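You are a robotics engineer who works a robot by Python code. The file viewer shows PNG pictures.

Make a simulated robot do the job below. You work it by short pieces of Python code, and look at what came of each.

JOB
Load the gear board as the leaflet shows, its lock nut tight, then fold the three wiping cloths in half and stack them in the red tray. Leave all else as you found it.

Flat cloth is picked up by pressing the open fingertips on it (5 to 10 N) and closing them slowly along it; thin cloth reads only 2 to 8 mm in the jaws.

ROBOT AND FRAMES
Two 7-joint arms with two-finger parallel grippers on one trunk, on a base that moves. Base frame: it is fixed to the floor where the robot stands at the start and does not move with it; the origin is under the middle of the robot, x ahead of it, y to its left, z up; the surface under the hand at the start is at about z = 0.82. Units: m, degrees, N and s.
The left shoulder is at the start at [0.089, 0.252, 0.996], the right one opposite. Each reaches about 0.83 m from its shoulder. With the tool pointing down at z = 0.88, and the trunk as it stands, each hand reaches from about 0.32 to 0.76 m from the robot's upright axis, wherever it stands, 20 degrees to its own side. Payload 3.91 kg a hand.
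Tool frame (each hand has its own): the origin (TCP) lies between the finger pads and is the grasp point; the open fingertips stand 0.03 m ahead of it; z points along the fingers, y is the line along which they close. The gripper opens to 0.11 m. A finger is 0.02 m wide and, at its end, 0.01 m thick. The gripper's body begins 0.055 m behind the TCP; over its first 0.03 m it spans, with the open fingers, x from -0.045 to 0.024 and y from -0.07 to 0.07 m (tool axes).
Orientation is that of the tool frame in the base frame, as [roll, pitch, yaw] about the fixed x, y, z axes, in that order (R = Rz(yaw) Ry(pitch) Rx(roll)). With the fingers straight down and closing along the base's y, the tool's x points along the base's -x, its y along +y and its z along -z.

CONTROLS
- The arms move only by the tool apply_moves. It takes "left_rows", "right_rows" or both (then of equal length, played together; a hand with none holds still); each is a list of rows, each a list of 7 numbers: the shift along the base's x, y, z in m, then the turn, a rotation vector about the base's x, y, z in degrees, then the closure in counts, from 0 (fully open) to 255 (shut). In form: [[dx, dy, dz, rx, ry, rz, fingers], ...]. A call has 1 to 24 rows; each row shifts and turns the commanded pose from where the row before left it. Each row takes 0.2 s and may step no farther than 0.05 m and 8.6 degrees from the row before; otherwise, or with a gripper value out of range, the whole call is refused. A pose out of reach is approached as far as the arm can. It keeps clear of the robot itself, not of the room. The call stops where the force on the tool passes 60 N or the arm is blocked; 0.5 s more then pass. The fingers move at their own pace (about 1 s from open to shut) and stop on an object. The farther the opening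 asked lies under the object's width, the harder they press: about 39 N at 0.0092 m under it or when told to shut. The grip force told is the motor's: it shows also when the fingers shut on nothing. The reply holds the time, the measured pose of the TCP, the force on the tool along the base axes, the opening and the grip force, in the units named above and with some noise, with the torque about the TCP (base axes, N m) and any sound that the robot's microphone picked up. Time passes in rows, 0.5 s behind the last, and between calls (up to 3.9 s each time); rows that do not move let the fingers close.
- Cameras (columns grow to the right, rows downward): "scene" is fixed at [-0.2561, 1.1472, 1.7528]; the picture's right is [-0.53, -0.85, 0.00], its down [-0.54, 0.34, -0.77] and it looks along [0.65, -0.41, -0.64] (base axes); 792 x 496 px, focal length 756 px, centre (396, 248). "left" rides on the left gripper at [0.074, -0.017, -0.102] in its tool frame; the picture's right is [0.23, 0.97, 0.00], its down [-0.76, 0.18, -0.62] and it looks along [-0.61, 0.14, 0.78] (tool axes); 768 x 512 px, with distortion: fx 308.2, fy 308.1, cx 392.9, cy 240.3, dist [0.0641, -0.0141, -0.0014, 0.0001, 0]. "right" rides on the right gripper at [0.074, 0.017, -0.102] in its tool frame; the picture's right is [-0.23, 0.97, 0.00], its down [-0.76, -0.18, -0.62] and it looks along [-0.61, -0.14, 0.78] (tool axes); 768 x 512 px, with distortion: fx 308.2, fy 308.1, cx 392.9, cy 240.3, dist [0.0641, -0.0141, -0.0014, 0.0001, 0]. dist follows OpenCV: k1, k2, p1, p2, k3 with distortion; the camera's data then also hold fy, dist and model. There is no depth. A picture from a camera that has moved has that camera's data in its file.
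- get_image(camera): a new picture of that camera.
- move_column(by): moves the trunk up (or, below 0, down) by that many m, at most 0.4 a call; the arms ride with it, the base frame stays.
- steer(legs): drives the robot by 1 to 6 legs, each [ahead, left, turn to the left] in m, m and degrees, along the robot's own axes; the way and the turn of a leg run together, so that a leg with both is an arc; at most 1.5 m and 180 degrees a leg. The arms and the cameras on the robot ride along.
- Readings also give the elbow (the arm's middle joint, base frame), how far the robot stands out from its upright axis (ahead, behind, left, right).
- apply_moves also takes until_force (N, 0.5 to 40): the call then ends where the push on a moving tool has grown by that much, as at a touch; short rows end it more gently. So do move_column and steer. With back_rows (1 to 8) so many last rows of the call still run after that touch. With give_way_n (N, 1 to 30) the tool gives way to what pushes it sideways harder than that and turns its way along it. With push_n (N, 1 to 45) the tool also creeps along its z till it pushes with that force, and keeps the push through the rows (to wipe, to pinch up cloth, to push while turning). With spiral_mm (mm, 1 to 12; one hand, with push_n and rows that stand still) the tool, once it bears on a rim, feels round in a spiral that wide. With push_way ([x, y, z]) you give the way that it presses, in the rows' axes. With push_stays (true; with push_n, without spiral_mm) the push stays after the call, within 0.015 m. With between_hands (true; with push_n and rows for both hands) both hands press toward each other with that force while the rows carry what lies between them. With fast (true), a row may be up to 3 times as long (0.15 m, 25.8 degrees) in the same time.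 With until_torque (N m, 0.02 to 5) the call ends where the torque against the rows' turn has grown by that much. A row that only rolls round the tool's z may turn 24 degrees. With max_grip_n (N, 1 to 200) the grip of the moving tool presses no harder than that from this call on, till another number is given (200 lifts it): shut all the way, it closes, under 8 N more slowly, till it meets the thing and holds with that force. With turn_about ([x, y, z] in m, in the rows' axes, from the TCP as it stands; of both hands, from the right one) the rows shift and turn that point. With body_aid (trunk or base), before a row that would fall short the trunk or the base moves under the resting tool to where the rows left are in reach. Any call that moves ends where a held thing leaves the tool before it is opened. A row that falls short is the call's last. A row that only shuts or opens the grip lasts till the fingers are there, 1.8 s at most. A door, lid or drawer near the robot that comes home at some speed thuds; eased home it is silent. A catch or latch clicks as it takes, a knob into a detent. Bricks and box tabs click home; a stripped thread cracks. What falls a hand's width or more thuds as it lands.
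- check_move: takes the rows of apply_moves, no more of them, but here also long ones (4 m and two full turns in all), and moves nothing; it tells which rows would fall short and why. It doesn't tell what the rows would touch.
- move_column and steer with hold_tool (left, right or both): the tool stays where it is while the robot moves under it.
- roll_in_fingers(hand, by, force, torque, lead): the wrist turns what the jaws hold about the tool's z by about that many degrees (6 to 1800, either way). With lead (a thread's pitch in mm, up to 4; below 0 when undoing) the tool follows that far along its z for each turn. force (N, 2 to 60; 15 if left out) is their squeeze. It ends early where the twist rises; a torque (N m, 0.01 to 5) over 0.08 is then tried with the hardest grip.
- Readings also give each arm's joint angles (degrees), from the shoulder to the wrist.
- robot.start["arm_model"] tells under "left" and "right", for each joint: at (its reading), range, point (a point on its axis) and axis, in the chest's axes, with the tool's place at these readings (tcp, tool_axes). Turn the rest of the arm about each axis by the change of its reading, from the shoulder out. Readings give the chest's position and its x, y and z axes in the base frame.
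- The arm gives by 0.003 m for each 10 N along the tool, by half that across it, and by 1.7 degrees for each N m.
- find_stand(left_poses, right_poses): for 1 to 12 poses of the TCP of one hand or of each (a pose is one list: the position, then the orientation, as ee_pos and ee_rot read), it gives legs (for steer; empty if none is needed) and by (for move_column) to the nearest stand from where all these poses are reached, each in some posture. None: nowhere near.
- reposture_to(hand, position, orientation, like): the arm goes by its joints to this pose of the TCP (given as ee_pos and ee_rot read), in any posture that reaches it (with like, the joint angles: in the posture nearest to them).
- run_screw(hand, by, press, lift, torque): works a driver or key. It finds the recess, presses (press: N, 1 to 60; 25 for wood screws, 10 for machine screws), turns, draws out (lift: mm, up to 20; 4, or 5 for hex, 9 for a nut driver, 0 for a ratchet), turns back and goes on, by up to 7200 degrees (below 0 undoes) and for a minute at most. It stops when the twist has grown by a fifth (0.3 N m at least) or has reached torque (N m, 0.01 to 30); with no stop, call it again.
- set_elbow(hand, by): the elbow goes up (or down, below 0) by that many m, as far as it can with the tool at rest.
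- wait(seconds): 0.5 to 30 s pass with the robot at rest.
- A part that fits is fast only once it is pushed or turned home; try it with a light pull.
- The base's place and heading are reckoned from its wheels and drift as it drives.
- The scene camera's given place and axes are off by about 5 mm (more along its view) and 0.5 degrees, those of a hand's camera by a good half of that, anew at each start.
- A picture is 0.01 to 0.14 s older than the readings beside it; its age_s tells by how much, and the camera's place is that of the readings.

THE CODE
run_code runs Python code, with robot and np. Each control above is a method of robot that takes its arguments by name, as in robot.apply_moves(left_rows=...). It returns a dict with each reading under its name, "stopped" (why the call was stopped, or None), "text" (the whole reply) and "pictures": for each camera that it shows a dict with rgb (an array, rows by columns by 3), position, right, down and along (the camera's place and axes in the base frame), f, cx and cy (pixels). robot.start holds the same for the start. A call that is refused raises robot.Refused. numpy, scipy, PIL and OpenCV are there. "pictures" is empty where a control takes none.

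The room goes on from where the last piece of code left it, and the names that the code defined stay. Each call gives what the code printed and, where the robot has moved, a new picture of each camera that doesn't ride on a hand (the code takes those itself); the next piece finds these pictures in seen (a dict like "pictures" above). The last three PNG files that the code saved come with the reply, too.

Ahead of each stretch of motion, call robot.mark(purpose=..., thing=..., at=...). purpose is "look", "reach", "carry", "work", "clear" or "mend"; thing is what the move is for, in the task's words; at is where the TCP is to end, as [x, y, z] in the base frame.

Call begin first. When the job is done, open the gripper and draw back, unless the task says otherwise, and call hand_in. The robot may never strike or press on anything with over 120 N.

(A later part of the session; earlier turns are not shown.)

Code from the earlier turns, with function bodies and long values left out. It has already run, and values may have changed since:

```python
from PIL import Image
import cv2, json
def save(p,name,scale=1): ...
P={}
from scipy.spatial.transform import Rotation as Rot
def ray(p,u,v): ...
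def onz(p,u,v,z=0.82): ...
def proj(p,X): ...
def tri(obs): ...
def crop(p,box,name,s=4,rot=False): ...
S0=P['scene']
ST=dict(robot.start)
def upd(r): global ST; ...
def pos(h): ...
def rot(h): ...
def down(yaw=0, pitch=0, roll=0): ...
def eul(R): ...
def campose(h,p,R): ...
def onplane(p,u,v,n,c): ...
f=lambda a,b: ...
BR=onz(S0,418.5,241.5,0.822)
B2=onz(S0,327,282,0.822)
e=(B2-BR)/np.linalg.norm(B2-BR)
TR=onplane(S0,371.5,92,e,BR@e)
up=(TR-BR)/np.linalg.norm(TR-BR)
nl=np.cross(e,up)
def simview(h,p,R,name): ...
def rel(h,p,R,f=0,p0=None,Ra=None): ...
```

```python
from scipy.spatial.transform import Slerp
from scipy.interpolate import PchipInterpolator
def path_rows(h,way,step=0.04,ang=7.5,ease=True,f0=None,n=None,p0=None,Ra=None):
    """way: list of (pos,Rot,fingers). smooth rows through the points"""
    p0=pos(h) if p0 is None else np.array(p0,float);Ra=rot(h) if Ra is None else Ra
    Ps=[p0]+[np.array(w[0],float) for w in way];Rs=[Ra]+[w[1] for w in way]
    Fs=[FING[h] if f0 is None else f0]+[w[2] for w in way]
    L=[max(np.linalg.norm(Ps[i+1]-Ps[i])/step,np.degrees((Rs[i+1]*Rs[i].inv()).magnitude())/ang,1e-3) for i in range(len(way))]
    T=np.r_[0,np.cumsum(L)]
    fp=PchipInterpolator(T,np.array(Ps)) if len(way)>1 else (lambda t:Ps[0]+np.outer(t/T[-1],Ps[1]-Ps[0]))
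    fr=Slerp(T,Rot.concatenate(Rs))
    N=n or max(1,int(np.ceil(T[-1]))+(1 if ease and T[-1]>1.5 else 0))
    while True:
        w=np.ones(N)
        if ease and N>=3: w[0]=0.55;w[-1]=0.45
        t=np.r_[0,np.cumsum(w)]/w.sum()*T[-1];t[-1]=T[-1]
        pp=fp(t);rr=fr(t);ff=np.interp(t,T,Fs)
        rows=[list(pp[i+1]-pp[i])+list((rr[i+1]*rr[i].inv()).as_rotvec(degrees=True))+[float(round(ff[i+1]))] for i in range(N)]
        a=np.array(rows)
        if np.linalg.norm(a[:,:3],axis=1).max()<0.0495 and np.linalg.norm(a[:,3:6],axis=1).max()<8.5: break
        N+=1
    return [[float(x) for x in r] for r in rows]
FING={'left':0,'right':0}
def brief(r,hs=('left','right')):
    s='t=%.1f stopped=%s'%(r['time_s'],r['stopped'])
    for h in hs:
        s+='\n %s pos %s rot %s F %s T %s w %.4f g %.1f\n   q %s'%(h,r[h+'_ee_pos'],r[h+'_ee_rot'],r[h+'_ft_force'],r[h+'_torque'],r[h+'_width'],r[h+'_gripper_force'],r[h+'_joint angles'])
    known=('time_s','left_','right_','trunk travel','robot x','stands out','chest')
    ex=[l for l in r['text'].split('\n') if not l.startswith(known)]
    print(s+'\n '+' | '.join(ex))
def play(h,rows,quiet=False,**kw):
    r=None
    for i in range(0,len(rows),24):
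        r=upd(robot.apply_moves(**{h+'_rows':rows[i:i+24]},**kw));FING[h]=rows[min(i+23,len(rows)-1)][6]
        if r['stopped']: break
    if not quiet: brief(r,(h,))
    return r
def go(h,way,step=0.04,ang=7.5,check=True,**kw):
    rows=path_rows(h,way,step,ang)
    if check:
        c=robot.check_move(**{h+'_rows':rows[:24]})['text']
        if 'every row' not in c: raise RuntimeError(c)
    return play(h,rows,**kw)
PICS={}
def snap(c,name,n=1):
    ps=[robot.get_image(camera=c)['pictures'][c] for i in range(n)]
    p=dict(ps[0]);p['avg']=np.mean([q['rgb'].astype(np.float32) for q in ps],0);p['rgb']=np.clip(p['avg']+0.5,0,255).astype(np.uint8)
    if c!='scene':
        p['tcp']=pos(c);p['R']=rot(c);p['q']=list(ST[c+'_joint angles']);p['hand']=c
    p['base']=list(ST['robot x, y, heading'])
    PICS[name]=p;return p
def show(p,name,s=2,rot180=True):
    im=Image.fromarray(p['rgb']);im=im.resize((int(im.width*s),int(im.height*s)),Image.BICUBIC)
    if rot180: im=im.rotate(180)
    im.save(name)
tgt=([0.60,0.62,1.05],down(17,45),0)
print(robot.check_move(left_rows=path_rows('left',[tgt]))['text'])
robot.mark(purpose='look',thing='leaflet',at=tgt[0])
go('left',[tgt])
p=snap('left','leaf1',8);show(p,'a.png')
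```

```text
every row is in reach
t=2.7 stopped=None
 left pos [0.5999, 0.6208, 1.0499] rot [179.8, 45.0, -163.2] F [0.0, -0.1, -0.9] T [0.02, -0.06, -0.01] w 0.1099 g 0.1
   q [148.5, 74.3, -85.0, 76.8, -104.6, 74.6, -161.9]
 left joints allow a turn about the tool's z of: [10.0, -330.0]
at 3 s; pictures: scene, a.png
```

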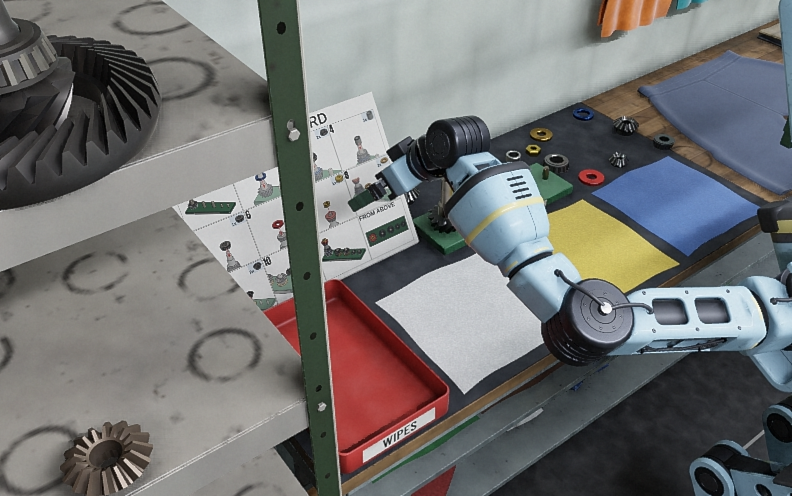

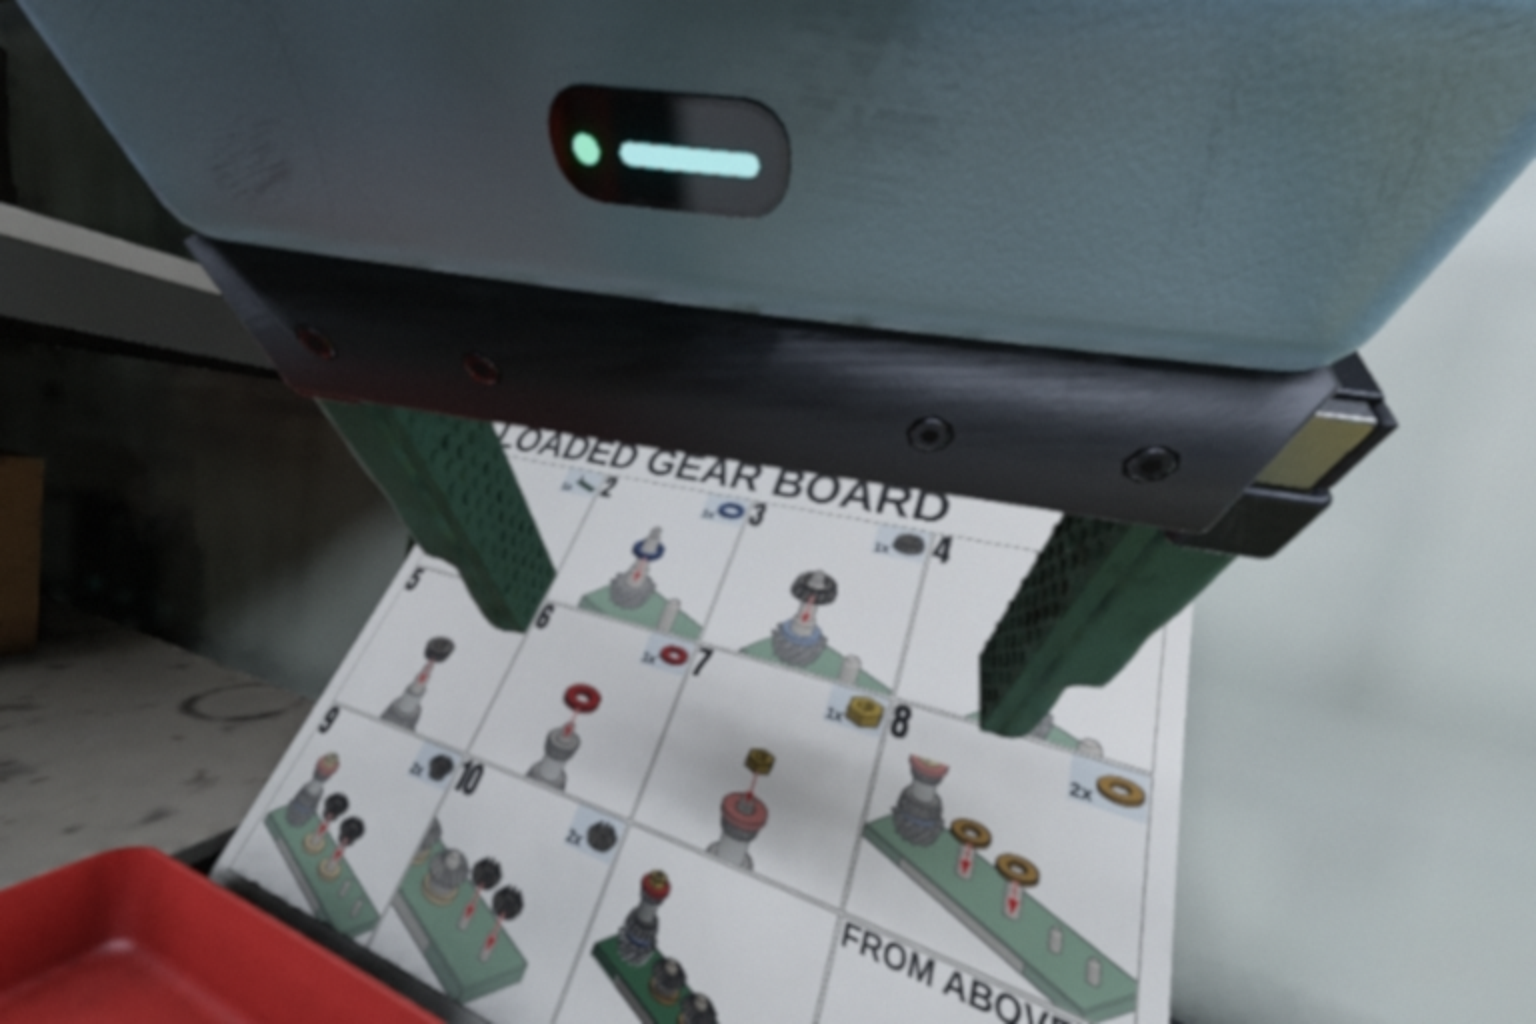

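```python
def warp(p,O,ex,ey,w,h,res):
    xs=np.arange(0,w,res);ys=np.arange(0,h,res)
    X=np.array(O)+xs[None,:,None]*np.array(ex)+ys[:,None,None]*np.array(ey)
    uv=proj(p,X.reshape(-1,3)).reshape(len(ys),len(xs),2).astype(np.float32)
    return cv2.remap(p.get('avg',p['rgb'].astype(np.float32)),uv[...,0],uv[...,1],cv2.INTER_CUBIC)
def sv(a,name): Image.fromarray(np.clip(a,0,255).astype(np.uint8)).save(name)
def deconv(a,s=1.0,it=15):
    u=a.copy()+1;a=a+1
    for i in range(it):
        u=u*cv2.GaussianBlur(a/np.maximum(cv2.GaussianBlur(u,(0,0),s),1e-3),(0,0),s)
    return u-1
p=snap('left','leaf1',24);q=dict(p);q['avg']=deconv(p['avg'],1.0,12)
sv(warp(q,BR+e*0.43+up*0.30,-e,-up,0.45,0.31,0.00028)*1.3,'a.png')
S1=snap('scene','S1',16)
crop(S1,(490,90,700,215),'b.png',7)
sv(warp(S1,BR+e*0.43+up*0.30,-e,-up,0.45,0.31,0.00028),'c.png')
```

```text
at 3 s; pictures: a.png, b.png, c.png
```

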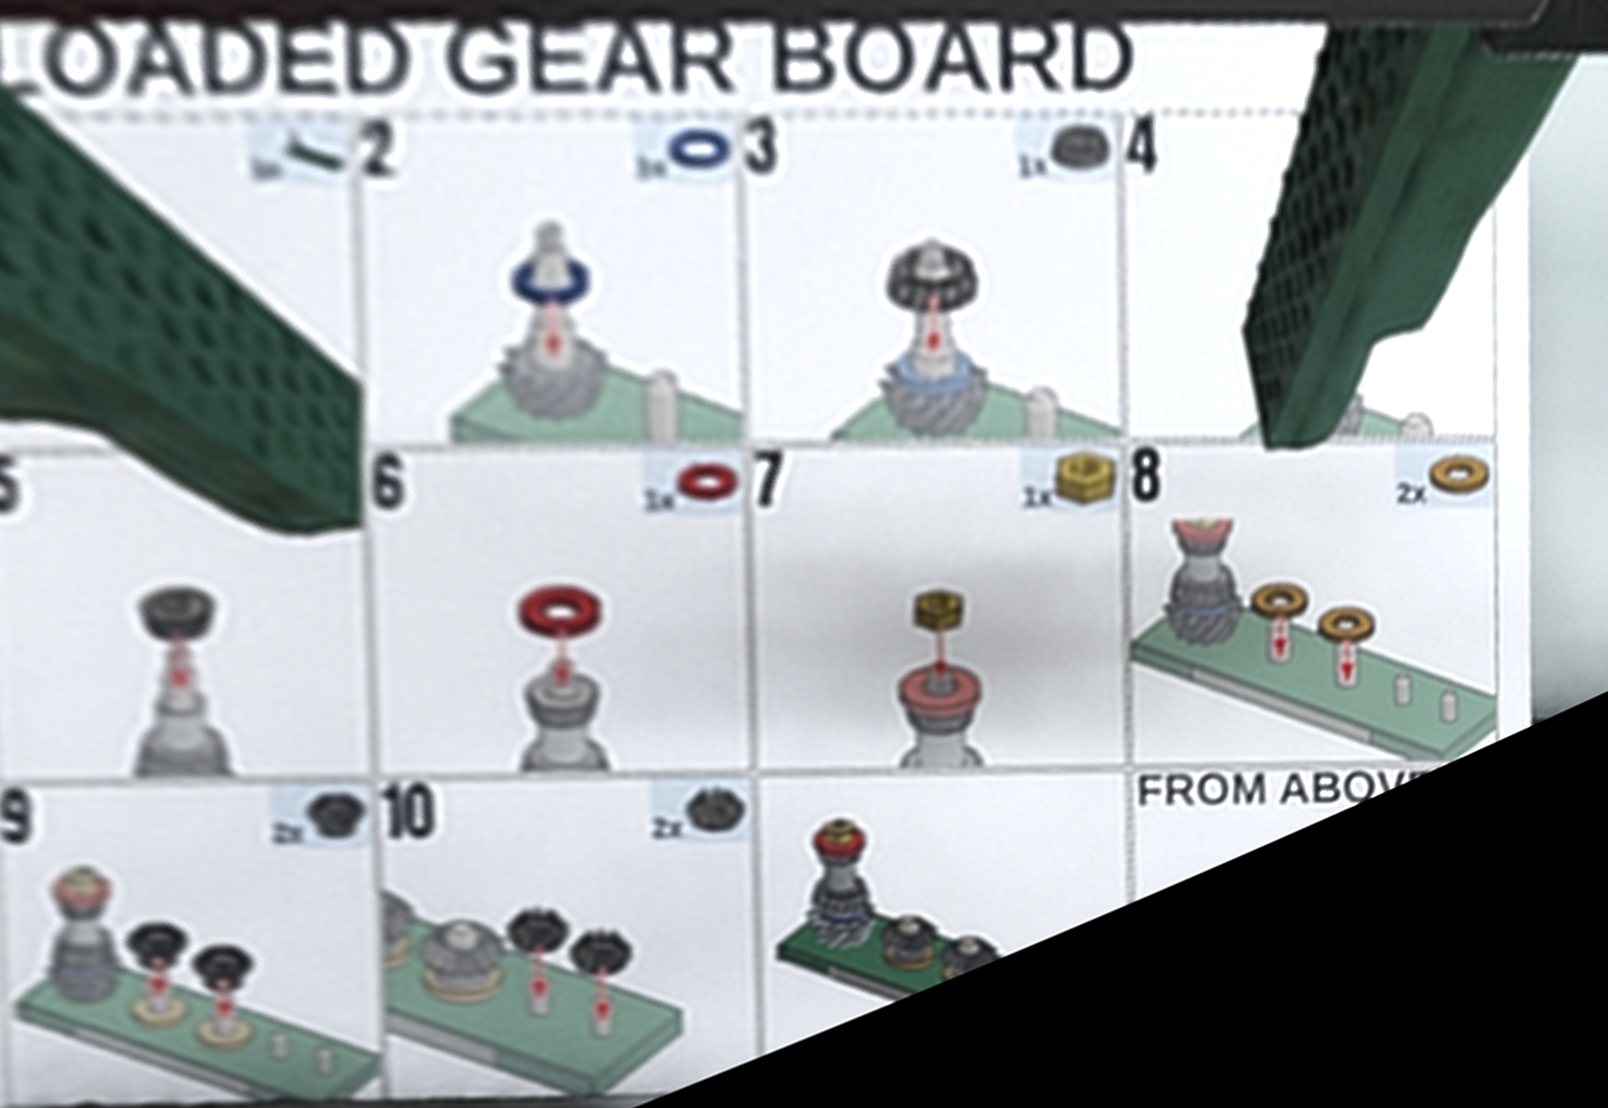

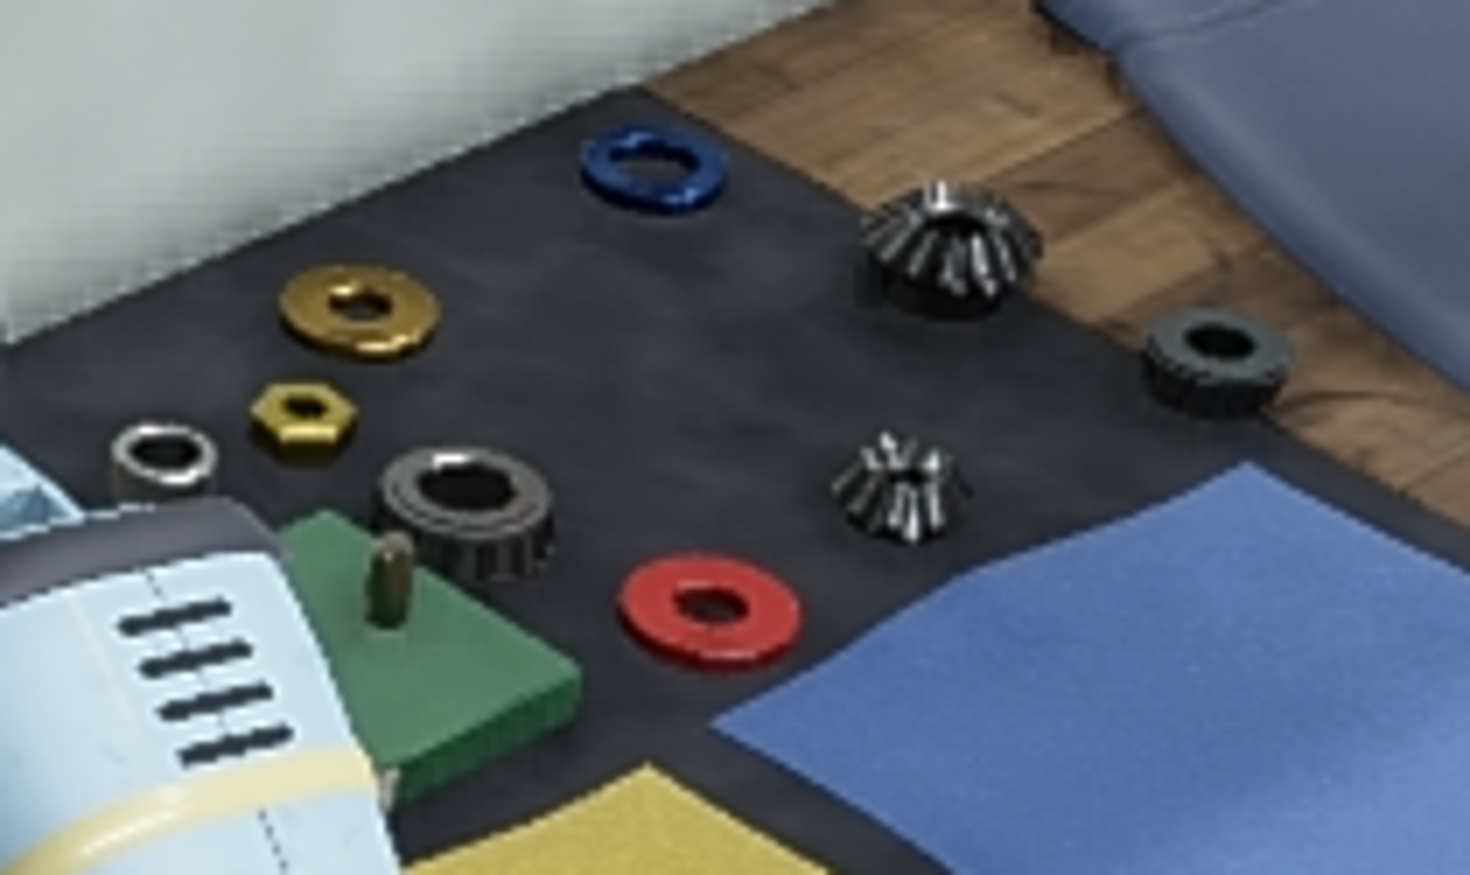

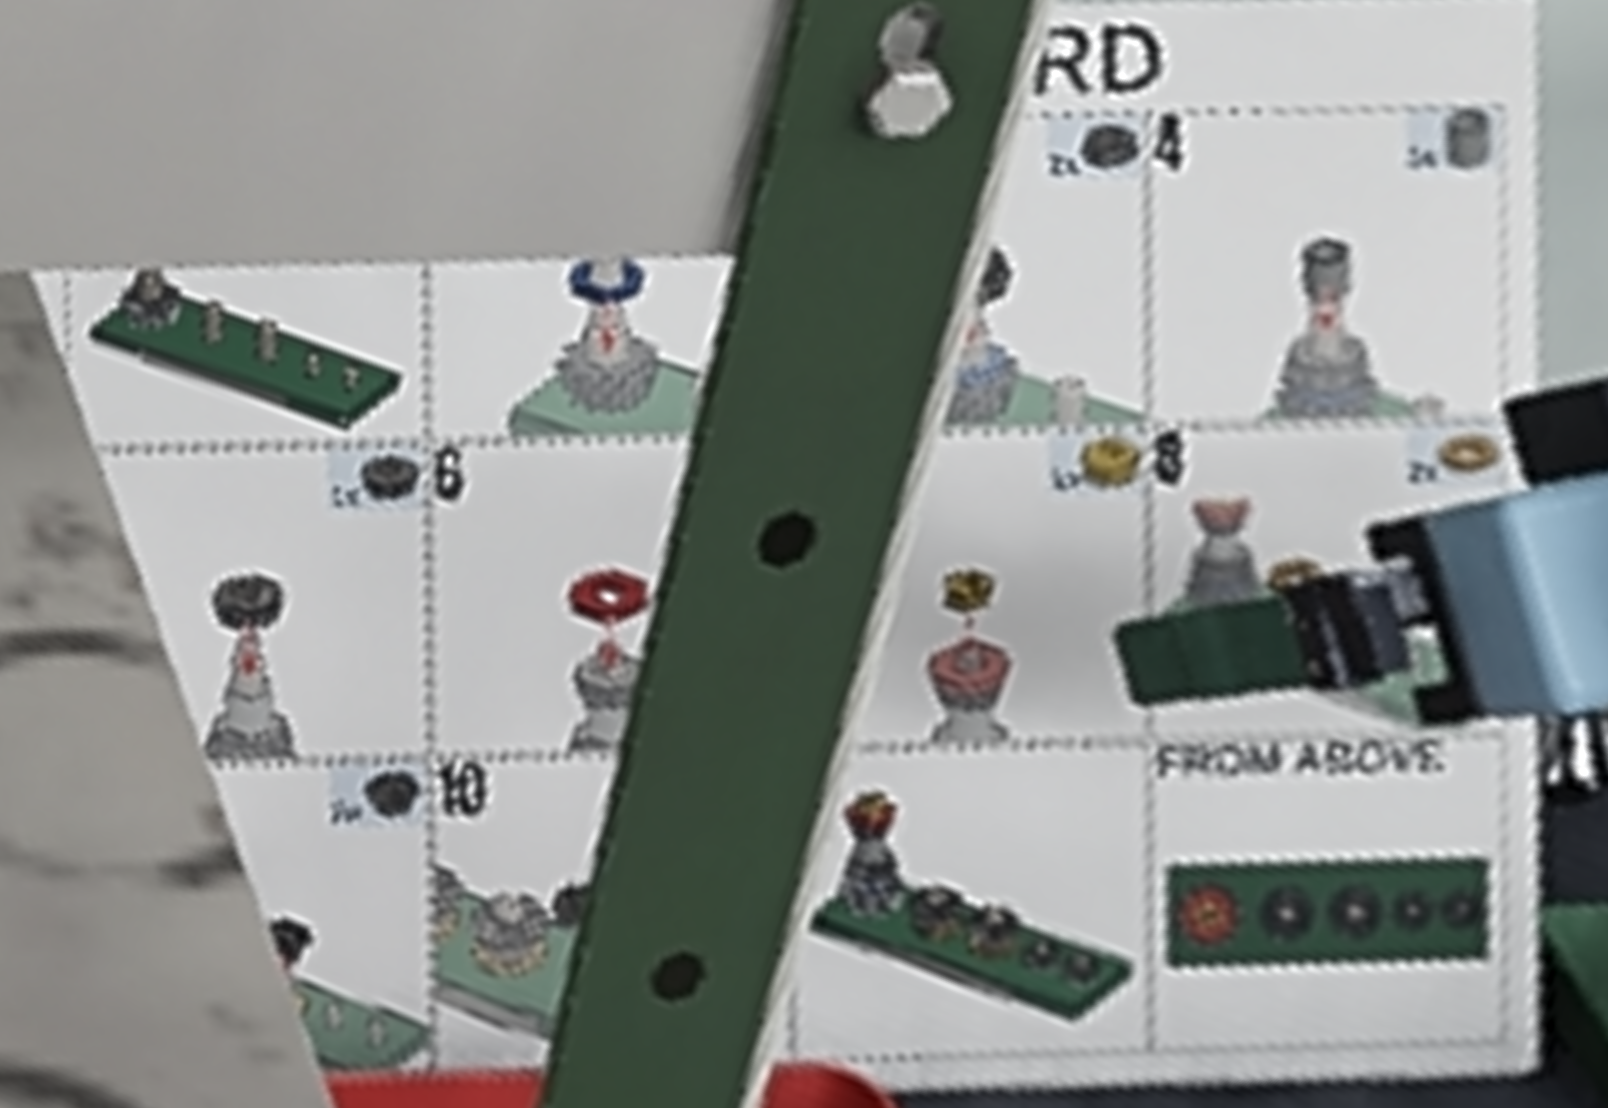

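```python
g=lambda a,b:(490+a/7-0.5,90+b/7-0.5)
PARTS={}
for n,uv,z in [('shim',g(653,163),0.825),('side1',g(955,225),0.845),('bearS',g(1220,342),0.837),('spider1',g(905,465),0.84),('red',g(711,602),0.825),('bearL',g(467,485),0.84),('nut',g(304,408),0.833),('gold2',g(360,303),0.825),('spacer',g(164,452),0.85),('gold1',(482,168.3),0.825),('spider2',(453,183),0.84),('side2',(404,189),0.845)]:
    PARTS[n]=onz(S1,*uv,z);print(n,PARTS[n])
for uv in [g(0,347),g(635,85),g(830,0),(405,176)]: print('wall',onz(S1,*uv))
g2=lambda a,b:(390+a/5-0.5,100+b/5-0.5)
for n,uv in dict(pin=(277,615),p1=(440,553),p2=(578,488),p3=(687,432),p4=(778,392),FL=(273,742),BL=(118,598),BRr=(735,314)).items(): print(n,onz(S0,*g2(*uv),0.835))
for n,uv,b in [('pin',(287,348),(277,615)),('p1',(446,457),(440,553)),('p2',(584,392),(578,488)),('p3',(691,378),(687,432)),('p4',(782,338),(778,392))]:
    B=onz(S0,*g2(*b),0.835);print(n,onplane(S0,*g2(*uv),[0.85,-0.53,0],B@[0.85,-0.53,0]))
AM=robot.start['arm_model']
def fk(h,q,cp=None,ca=None,pts=False):
    m=AM[h];T=np.eye(4);J=[]
    for i in range(7):
        a=np.array(m['axis'][i]);a/=np.linalg.norm(a);p=np.array(m['point'][i])
        J.append((T[:3,:3]@p+T[:3,3],T[:3,:3]@a))
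        R=Rot.from_rotvec(a*np.radians(q[i]-m['at'][i])).as_matrix()
        A=np.eye(4);A[:3,:3]=R;A[:3,3]=p-R@p;T=T@A
    cp=np.array(ST['chest position'] if cp is None else cp);C=np.array(ST['chest axes'] if ca is None else ca).T
    tcp=cp+C@(T[:3,:3]@m['tcp']+T[:3,3]);Rm=C@T[:3,:3]@np.array(m['tool_axes']).T
    if pts: return tcp,Rm,[(cp+C@a,C@b) for a,b in J]
    return tcp,Rm
t,Rm,J=fk('left',ST['left_joint angles'],pts=True);print(t,eul(Rot.from_matrix(Rm)),ST['chest position'],ST['chest axes'],ST['stands out']);print(np.array([j[0] for j in J]))
crop(S1,(600,200,792,496),'a.png',4)
```

```text
shim [ 0.8902 -0.118   0.825 ]
side1 [ 0.7799 -0.1479  0.845 ]
bearS [ 0.6878 -0.1777  0.837 ]
spider1 [ 0.686  -0.0319  0.84  ]
red [0.6767 0.0568 0.825 ]
bearL [0.7513 0.0936 0.84  ]
nut [0.8221 0.0996 0.833 ]
gold2 [0.8725 0.0314 0.825 ]
spacer [0.8056 0.1732 0.85  ]
gold1 [0.826  0.2408 0.825 ]
spider2 [0.7965 0.3414 0.84  ]
side2 [0.8273 0.4448 0.845 ]
wall [0.9211 0.1461 0.82  ]
wall [ 0.9419 -0.1586  0.82  ]
wall [ 0.9516 -0.2644  0.82  ]
wall [0.8975 0.397  0.82  ]
pin [0.6988 0.4306 0.835 ]
p1 [0.6973 0.351  0.835 ]
p2 [0.7029 0.2753 0.835 ]
p3 [0.7102 0.2109 0.835 ]
p4 [0.7125 0.1585 0.835 ]
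FL [0.6347 0.4775 0.835 ]
BL [0.7418 0.478  0.835 ]
BRr [0.7693 0.1342 0.835 ]
pin [0.6996 0.4319 0.9617]
p1 [0.6977 0.3517 0.8826]
p2 [0.7039 0.277  0.883 ]
p3 [0.7109 0.212  0.8625]
p4 [0.7135 0.16   0.8626]
[0.5998 0.621  1.0507] [np.float64(179.7661686080532), np.float64(45.03765751082616), np.float64(-163.11915206229455)] [0.0724, 0.0001, 1.0076] [[0.8094, 0.0, -0.5873], [0.0, 1.0, 0.0], [0.5873, 0.0, 0.8094]] [0.65, 0.32, 0.69, 0.49]
[[0.0886 0.1821 0.9959]
 [0.0886 0.2521 0.9959]
 [0.1135 0.3482 1.0062]
 [0.1973 0.5644 1.0438]
 [0.286  0.5902 1.089 ]
 [0.4714 0.5812 1.185 ]
 [0.5084 0.5928 1.1462]]
at 3 s; pictures: a.png
```

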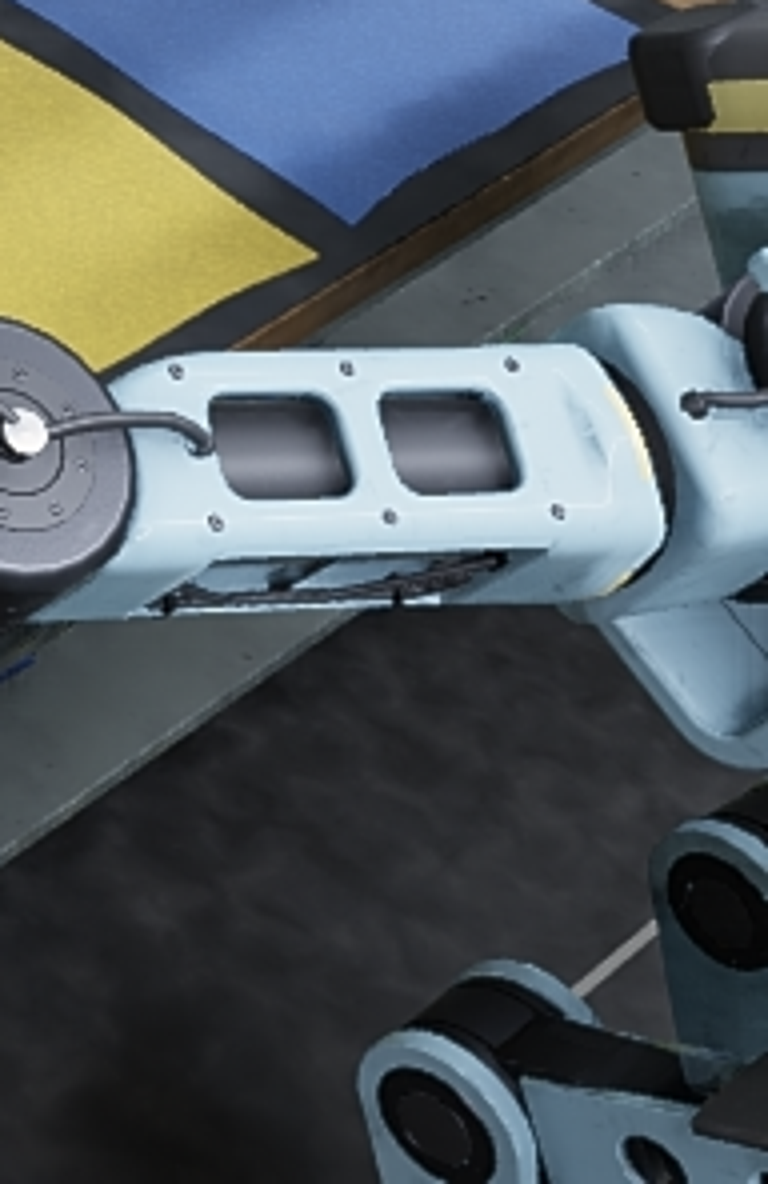

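```python
print(proj(S1,[j[0] for j in J]))
print(proj(S1,[[0.0724,0,1.0076],[0.17,0,0.937],[0.17,0.15,0.937],[0.08,0.12,0.81],[0.3,0,0.25],[0.3,0.25,0.25],[0.3,-0.25,0.25],[0.25,0,0.25],[0.2,0,0.25]]))
from scipy.optimize import least_squares
def ik(h,p,R,q0,cp=None,w=0.002):
    lo,hi=np.array(AM[h]['range']).T;Rt=R.as_matrix();q0=np.clip(q0,lo+3.01,hi-3.01)
    def f(q):
        t,M=fk(h,q,cp)
        return np.r_[(t-p)*1000,Rot.from_matrix(M@Rt.T).as_rotvec(degrees=True)*3,(q-q0)*w]
    s=least_squares(f,q0,bounds=(lo+3,hi-3))
    return s.x,np.linalg.norm(s.fun[:3]),np.linalg.norm(s.fun[3:6])/3
cp0=np.array(ST['chest position'])
for dx in [0.12,0.18]:
  for h in ['left','right']:
    for n in ['shim','gold2','gold1','bearS']:
        for yaw in [0]:
          for pit in [0,15]:
            q,ep,er=ik(h,np.r_[PARTS[n][:2],0.852],down(yaw,pit),np.array(AM[h]['at']),cp0+[dx,0,0])
            print(dx,h,n,yaw,pit,q.round(0),round(ep,1),round(er,1))
```

```text
[[829.3926 295.885 ]
 [799.3428 313.8826]
 [742.4007 323.8701]
 [588.511  327.7985]
 [533.017  270.7724]
 [460.407  144.2863]
 [437.7822 157.8152]]
[[914.1605 253.0476]
 [838.8176 253.6948]
 [781.9749 285.8738]
 [815.8838 367.7172]
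 [680.4354 445.8808]
 [603.0682 495.9154]
 [749.411  401.2732]
 [697.1622 461.1298]
 [714.5208 476.9549]]
0.12 left shim 0 0 [ 129.  -20.  -90.   17.  -91.   71. -143.] 63.3 22.0
0.12 left shim 0 15 [ 128.  -20.  -90.   20. -100.   65. -139.] 45.7 15.2
0.12 left gold2 0 0 [ 129.  -13.  -82.   11.  -97.   85. -156.] 26.3 9.6
0.12 left gold2 0 15 [ 129.  -15.  -81.   11. -105.   79. -154.] 5.3 1.9
0.12 left gold1 0 0 [ 134.   19. -102.   42.  -78.   90. -158.] 0.0 0.0
0.12 left gold1 0 15 [ 136.   30. -102.   66.  -88.   75. -144.] 0.0 0.0
0.12 left bearS 0 0 [ 131.  -20.  -90.   44.  -86.   87. -116.] 13.6 5.0
0.12 left bearS 0 15 [ 131.  -20.  -90.   51.  -99.   86. -108.] 3.1 1.1
0.12 right shim 0 0 [ 130.   -6.  -94.   11.  -86.   84. -163.] 24.1 8.8
0.12 right shim 0 15 [ 130.   -7.  -94.   11.  -90.   78. -162.] 2.2 0.8
0.12 right gold2 0 0 [ 130.  -18.  -90.   11.  -89.   80. -151.] 36.6 13.3
0.12 right gold2 0 15 [ 130.  -20.  -93.   11.  -94.   74. -149.] 16.4 5.8
0.12 right gold1 0 0 [ 129.  -20.  -90.   34.  -91.   65. -126.] 78.7 26.4
0.12 right gold1 0 15 [ 128.  -20.  -90.   38. -103.   62. -121.] 65.8 21.2
0.12 right bearS 0 0 [ 135.   35.  -95.   92.  -82.   90. -123.] 0.0 0.0
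0.12 right bearS 0 15 [ 137.   40.  -97.  105.  -96.   81. -114.] 0.0 0.0
0.18 left shim 0 0 [ 130.  -20.  -90.   21.  -89.   79. -139.] 38.7 14.0
0.18 left shim 0 15 [ 129.  -20.  -90.   26.  -99.   74. -134.] 21.3 7.5
0.18 left gold2 0 0 [ 131.  -15.  -96.   11.  -82.   93. -154.] 0.8 0.3
0.18 left gold2 0 15 [ 136.    3. -103.   54.  -86.   77. -130.] 0.0 0.0
0.18 left gold1 0 0 [ 137.   32. -101.   70.  -79.   88. -143.] 0.0 0.0
0.18 left gold1 0 15 [ 138.   39. -102.   86.  -91.   76. -133.] 0.0 0.0
0.18 left bearS 0 0 [ 132.  -20.  -90.   53.  -84.   91. -107.] 1.3 0.5
0.18 left bearS 0 15 [ 141.  -18. -101.   66.  -86.   80.  -96.] 0.0 0.0
0.18 right shim 0 0 [ 132.   -0. -100.   25.  -78.   92. -155.] 0.0 0.0
0.18 right shim 0 15 [ 135.   14. -101.   58.  -88.   77. -136.] 0.0 0.0
0.18 right gold2 0 0 [ 130.  -20.  -90.   11.  -88.   90. -149.] 11.6 4.3
0.18 right gold2 0 15 [ 135.   -9. -103.   38.  -85.   78. -132.] 0.0 0.0
0.18 right gold1 0 0 [ 130.  -20.  -90.   39.  -89.   71. -120.] 58.8 20.6
0.18 right gold1 0 15 [ 129.  -20.  -90.   45. -102.   69. -114.] 47.1 16.1
0.18 right bearS 0 0 [ 135.   41.  -94.  107.  -83.   90. -114.] 0.0 0.0
0.18 right bearS 0 15 [ 137.   44.  -95.  118.  -97.   84. -106.] 0.0 0.0
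at 3 s; pictures: none, as the robot has not moved
```

```python
poses=[(np.r_[PARTS['shim'][:2],0.852],down(0,12)),(np.r_[PARTS['gold2'][:2],0.852],down(0,10)),(np.r_[PARTS['bearS'][:2],0.852],down(0,0)),(np.r_[PARTS['side1'][:2],0.855],down(0,0)),
 (np.r_[PARTS['side2'][:2],0.855],down(30,12)),([0.70,0.43,1.02],down(20,0)),([0.70,0.43,0.90],down(20,12)),(np.r_[PARTS['gold1'][:2],0.852],down(0,0)),([0.70,0.35,0.87],down(0,0))]
for h in ['right','left']:
    r=robot.find_stand(**{h+'_poses':[[float(x) for x in list(p)+eul(R)] for p,R in poses]});print(h,r['text'])
CA0=np.array(ST['chest axes'])
def chest_at(bx,by,hd,dz=0):
    Rz=Rot.from_euler('z',hd,degrees=True).as_matrix()
    return Rz@(np.array([0.0696,0,1.0076+dz]))+[bx,by,0],(Rz@CA0.T).T
def ik2(h,p,R,q0,cp,ca,w=0.002,m=3):
    lo,hi=np.array(AM[h]['range']).T;Rt=R.as_matrix();q0=np.clip(q0,lo+m+.01,hi-m-.01)
    def f(q):
        t,M=fk(h,q,cp,ca)
        return np.r_[(t-p)*1000,Rot.from_matrix(M@Rt.T).as_rotvec(degrees=True)*3,(q-q0)*w]
    s=least_squares(f,q0,bounds=(lo+m,hi-m),max_nfev=40)
    return s.x,np.linalg.norm(s.fun[:3]),np.linalg.norm(s.fun[3:6])/3
import time
t0=time.time()
for st in [(0.12,0.15,30,0.1),(0.12,0.08,30,0.1),(0.10,0.05,40,0.1)]:
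    cp,ca=chest_at(*st);print(st,cp+ca.T@[0.02,-0.252,0])
    for p,R in poses:
        q,ep,er=ik2('right',np.array(p),R,np.array([130,40,-90,80,-80,90,-130.]),cp,ca)
        print('  ',np.round(p,2),q.round(0),round(ep,1),round(er,1))
print(time.time()-t0)
```

```text
right legs: [[0.225, 0.225, 0.0], [0.0, 0.0, 30.0]]
by: 0.1
left legs: [[0.225, -0.075, 0.0], [0.0, 0.0, -30.0]]
by: 0.1
(0.12, 0.15, 30, 0.1) [ 0.3203 -0.0253  1.0959]
   [ 0.89 -0.12  0.85] [ 123.   76.  -96.   76.  -95.   70. -148.] 0.0 0.0
   [0.87 0.03 0.85] [ 124.   62.  -96.   81.  -98.   75. -129.] 0.0 0.0
   [ 0.69 -0.18  0.85] [ 123.  106.  -97.  114.  -93.   80. -142.] 0.0 0.0
   [ 0.78 -0.15  0.86] [ 124.   90.  -96.   95.  -91.   81. -145.] 0.0 0.0
   [0.83 0.44 0.86] [ 120.   -8.  -86.   11. -100.   72. -160.] 5.9 2.1
   [0.7  0.43 1.02] [ 138.    5.  -91.   51.  -81.   98. -123.] 0.0 0.0
   [0.7  0.43 0.9 ] [ 128.   11.  -95.   70.  -98.   82. -110.] 0.0 0.0
   [0.83 0.24 0.85] [ 124.   33.  -96.   64.  -89.   83. -119.] 0.0 0.0
   [0.7  0.35 0.87] [125.  23. -95.  78. -89.  84. -94.] 0.0 0.0
(0.12, 0.08, 30, 0.1) [ 0.3203 -0.0953  1.0959]
   [ 0.89 -0.12  0.85] [ 123.   70.  -96.   78.  -97.   72. -139.] 0.0 0.0
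   [0.87 0.03 0.85] [ 124.   53.  -97.   77.  -98.   76. -124.] 0.0 0.0
   [ 0.69 -0.18  0.85] [ 123.   98.  -97.  118.  -94.   81. -129.] 0.0 0.0
   [ 0.78 -0.15  0.86] [ 124.   83.  -96.   98.  -91.   82. -135.] 0.0 0.0
   [0.83 0.44 0.86] [ 120.  -12.  -84.   11. -104.   64. -156.] 31.1 10.2
   [0.7  0.43 1.02] [ 137.  -19.  -91.   11.  -84.   97. -140.] 7.0 2.6
   [0.7  0.43 0.9 ] [ 126.   -5.  -94.   44.  -97.   82. -120.] 0.0 0.0
   [0.83 0.24 0.85] [ 123.   19.  -96.   48.  -88.   83. -121.] 0.0 0.0
   [0.7  0.35 0.87] [ 125.    9.  -96.   59.  -88.   85. -100.] 0.0 0.0
(0.1, 0.05, 40, 0.1) [ 0.3277 -0.0879  1.0959]
   [ 0.89 -0.12  0.85] [ 123.   81.  -97.   81.  -97.   71. -139.] 0.0 0.0
   [0.87 0.03 0.85] [ 124.   65.  -97.   80.  -98.   76. -123.] 0.0 0.0
   [ 0.69 -0.18  0.85] [ 123.  110.  -98.  119.  -94.   80. -130.] 0.0 0.0
   [ 0.78 -0.15  0.86] [ 124.   95.  -96.  100.  -91.   81. -135.] 0.0 0.0
   [0.83 0.44 0.86] [ 121.   -3.  -96.   11.  -91.   65. -155.] 25.6 8.5
   [0.7  0.43 1.02] [ 136.   -9.  -86.   11.  -91.   99. -140.] 2.4 0.9
   [0.7  0.43 0.9 ] [ 123.    7.  -86.   50. -105.   85. -117.] 0.0 0.0
   [0.83 0.24 0.85] [ 123.   32.  -96.   53.  -88.   83. -119.] 0.0 0.0
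   [0.7  0.35 0.87] [125.  21. -96.  64. -88.  84. -97.] 0.0 0.0
1.0556879043579102
at 3 s; pictures: scene
```

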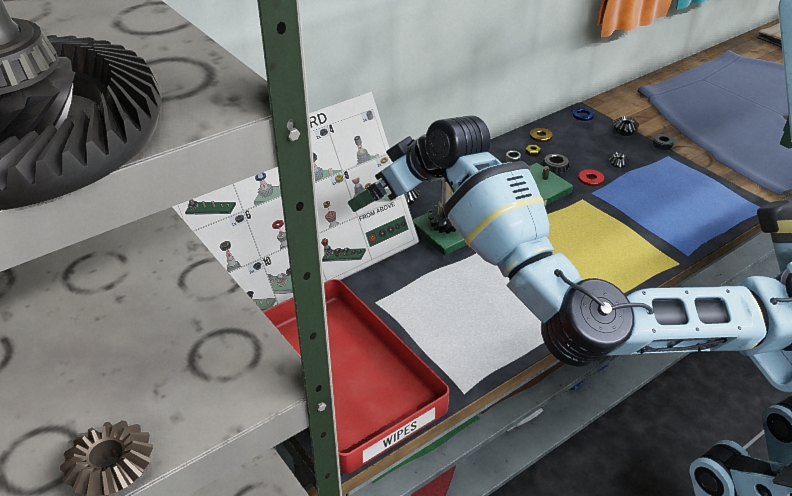

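```python
st=(0.085,0.21,40,0.1)
cp,ca=chest_at(*st);print(st,cp+ca.T@[0.02,-0.252,0])
for p,R in poses:
    q,ep,er=ik2('right',np.array(p),R,np.array([130,40,-90,80,-80,90,-130.]),cp,ca)
    print('  ',np.round(p,2),q.round(0),round(ep,1),round(er,1))
Rz=Rot.from_euler('z',40,degrees=True)
im=S1['rgb'].copy()
for k,(pl,R) in enumerate([([0.36,0.22,0.95],down(0,20)),([0.33,0.27,0.93],down(0,10)),([0.42,0.16,0.93],down(-30,45))]):
    pw=Rz.apply(pl)+[0.085,0.21,0.1]
    q,ep,er=ik2('left',pw,Rz*R,np.array([140,60,-90,110,-70,95,-120.]),cp,ca)
    t,M,J=fk('left',q,cp,ca,True);pts=np.array([j[0] for j in J]+[t]);print(pw,q.round(),ep,pts[3])
    cv2.polylines(im,[proj(S1,pts).astype(np.int32)],False,[(255,0,0),(0,255,0),(255,0,255)][k],3)
    print(robot.check_move(left_rows=path_rows('left',[(pl,R,0)]))['text'])
sv(im,'a.png')
```

```text
(0.085, 0.21, 40, 0.1) [0.3127 0.0721 1.0959]
   [ 0.89 -0.12  0.85] [ 122.   90.  -98.   64.  -88.   68. -165.] 0.0 0.0
   [0.87 0.03 0.85] [ 123.   82.  -97.   79.  -95.   73. -141.] 0.0 0.0
   [ 0.69 -0.18  0.85] [ 123.  121.  -98.  101.  -90.   79. -160.] 0.0 0.0
   [ 0.78 -0.15  0.86] [ 124.  104.  -97.   83.  -88.   81. -162.] 0.0 0.0
   [0.83 0.44 0.86] [ 124.   29.  -97.   53.  -94.   73. -144.] 0.0 0.0
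   [0.7  0.43 1.02] [ 135.   34.  -84.   77.  -85.  102. -116.] 0.0 0.0
   [0.7  0.43 0.9 ] [ 128.   39.  -95.   91. -100.   83. -107.] 0.0 0.0
   [0.83 0.24 0.85] [ 124.   58.  -96.   75.  -89.   82. -122.] 0.0 0.0
   [0.7  0.35 0.87] [125.  49. -95.  95. -91.  84. -95.] 0.0 0.0
[0.2194 0.6099 1.05  ] [ 167.   58. -100.  141.  -74.   87.  -98.] 9.98513419141826 [-0.0616  0.7621  1.2253]
left hand would fall short: row 12, 13 (row 12: joint 4 at its end (1 is at the shoulder); short by 0.008 m and 0.0 degrees; the last pose is in reach with the trunk moved by -0.05 m; with body_aid the robot looks for a place from which the rows are in reach)
[0.1642 0.629  1.03  ] [ 167.   69. -104.  141.  -67.   93. -109.] 13.193551201769855 [-0.1168  0.7621  1.1862]
left hand would fall short: row 12, 13 (row 12: joint 4 at its end (1 is at the shoulder); short by 0.011 m and 1.0 degrees; the last pose is in reach with the trunk moved by -0.05 m; with body_aid the robot looks for a place from which the rows are in reach)
[0.3039 0.6025 1.03  ] [ 163.   58. -109.  141.  -99.   58. -122.] 19.66448335023537 [-0.057   0.7701  1.2066]
left hand would fall short: row 12, 13, 14 (row 12: joint 4 at its end (1 is at the shoulder); short by 0.028 m and 2.0 degrees; the last pose is in reach with the trunk moved by -0.1 m; with body_aid the robot looks for a place from which the rows are in reach)
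at 3 s; pictures: scene, a.png
```

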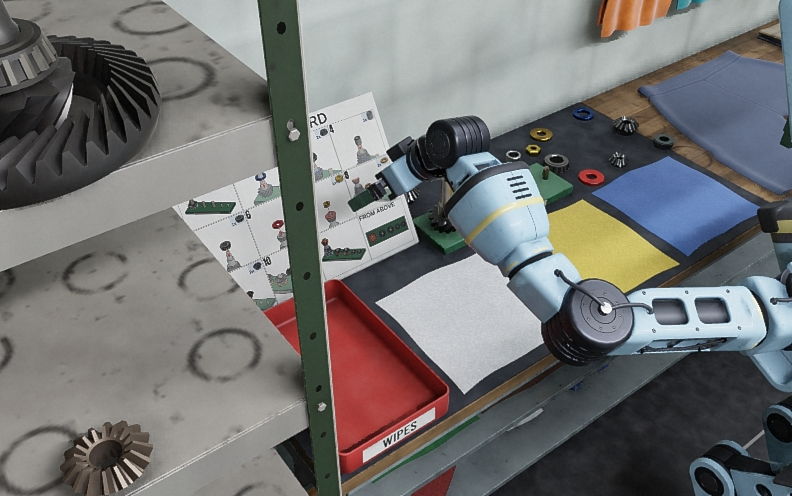

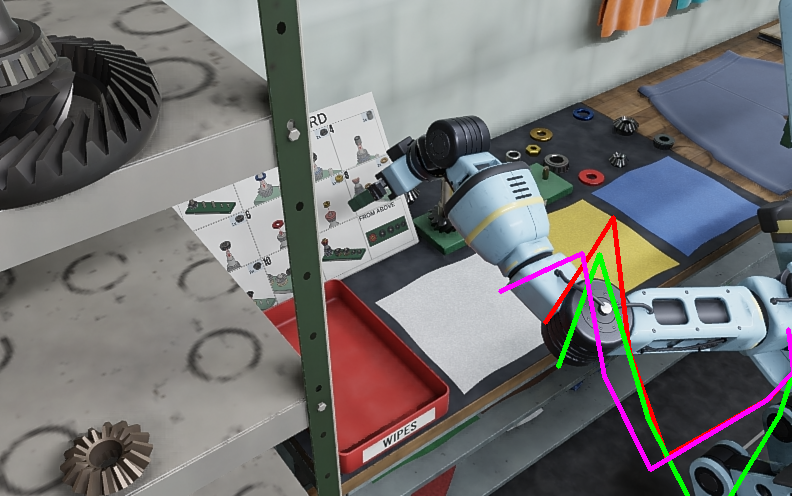

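```python
tgt=([0.46,0.22,0.93],down(-22,40),0)
robot.mark(purpose='clear',thing='leaflet',at=tgt[0])
go('left',[tgt])
snap('left','Lpark0',6);S2=snap('scene','S2',6);ch2=(list(ST['chest position']),ST['chest axes'])
robot.mark(purpose='reach',thing='gear board parts',at=[0.345,-0.13,1.157])
r=upd(robot.move_column(by=0.1));print(r['text'])
S3=snap('scene','S3',6);ch3=(list(ST['chest position']),ST['chest axes'])
p=snap('left','Lpark1',6);show(p,'a.png')
snap('right','R1',4)
a=np.concatenate([S2['rgb'][150:496,600:],S3['rgb'][150:496,600:]],1);Image.fromarray(a).resize((a.shape[1]*4,a.shape[0]*4),Image.BICUBIC).save('b.png')
```

```text
t=5.7 stopped=None
 left pos [0.4591, 0.2189, 0.9298] rot [-179.8, 40.1, 158.4] F [0.8, -1.4, 1.2] T [0.2, 0.2, 0.06] w 0.1099 g 0.0
   q [141.8, 68.3, -88.5, 141.5, -106.1, 71.2, -123.7]
 left joints allow a turn about the tool's z of: [50.0, -300.0]
time_s: 7.5
left_ee_pos: [0.4591, 0.2197, 1.0285]
left_ee_rot: [-179.8, 40.2, 158.3]
left_ft_force: [0.7, -1.1, 1.7]
left_torque: [0.18, 0.22, 0.05]
left_width: 0.1099
left_gripper_force: 0.2
left_joint angles: [103.3, 61.7, -51.6, 138.1, -109.3, 85.7, -130.7]
left_elbow: [0.2489, 0.5338, 1.056]
right_ee_pos: [0.345, -0.1298, 1.1553]
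right_ee_rot: [-179.4, 0.0, -180.0]
right_ft_force: [0.2, 0.2, 0.0]
right_torque: [-0.02, 0.02, 0.0]
right_width: 0.1099
right_gripper_force: 0.2
right_joint angles: [139.7, 31.2, -62.0, 115.5, -55.8, 115.1, -83.7]
right_elbow: [0.3502, -0.4011, 1.2031]
trunk travel left (down, up): [-0.355, 0.16]
robot x, y, heading: [0.0028, 0.0004, 0.1]
stands out: [0.51, 0.3, 0.61, 0.47]
chest position: [0.0556, 0.0001, 1.1008]
chest axes: [[0.8622, 0.0, -0.5065], [0.0, 1.0, -0.0001], [0.5065, 0.0001, 0.8622]]
at 7 s; pictures: scene, a.png, b.png
```

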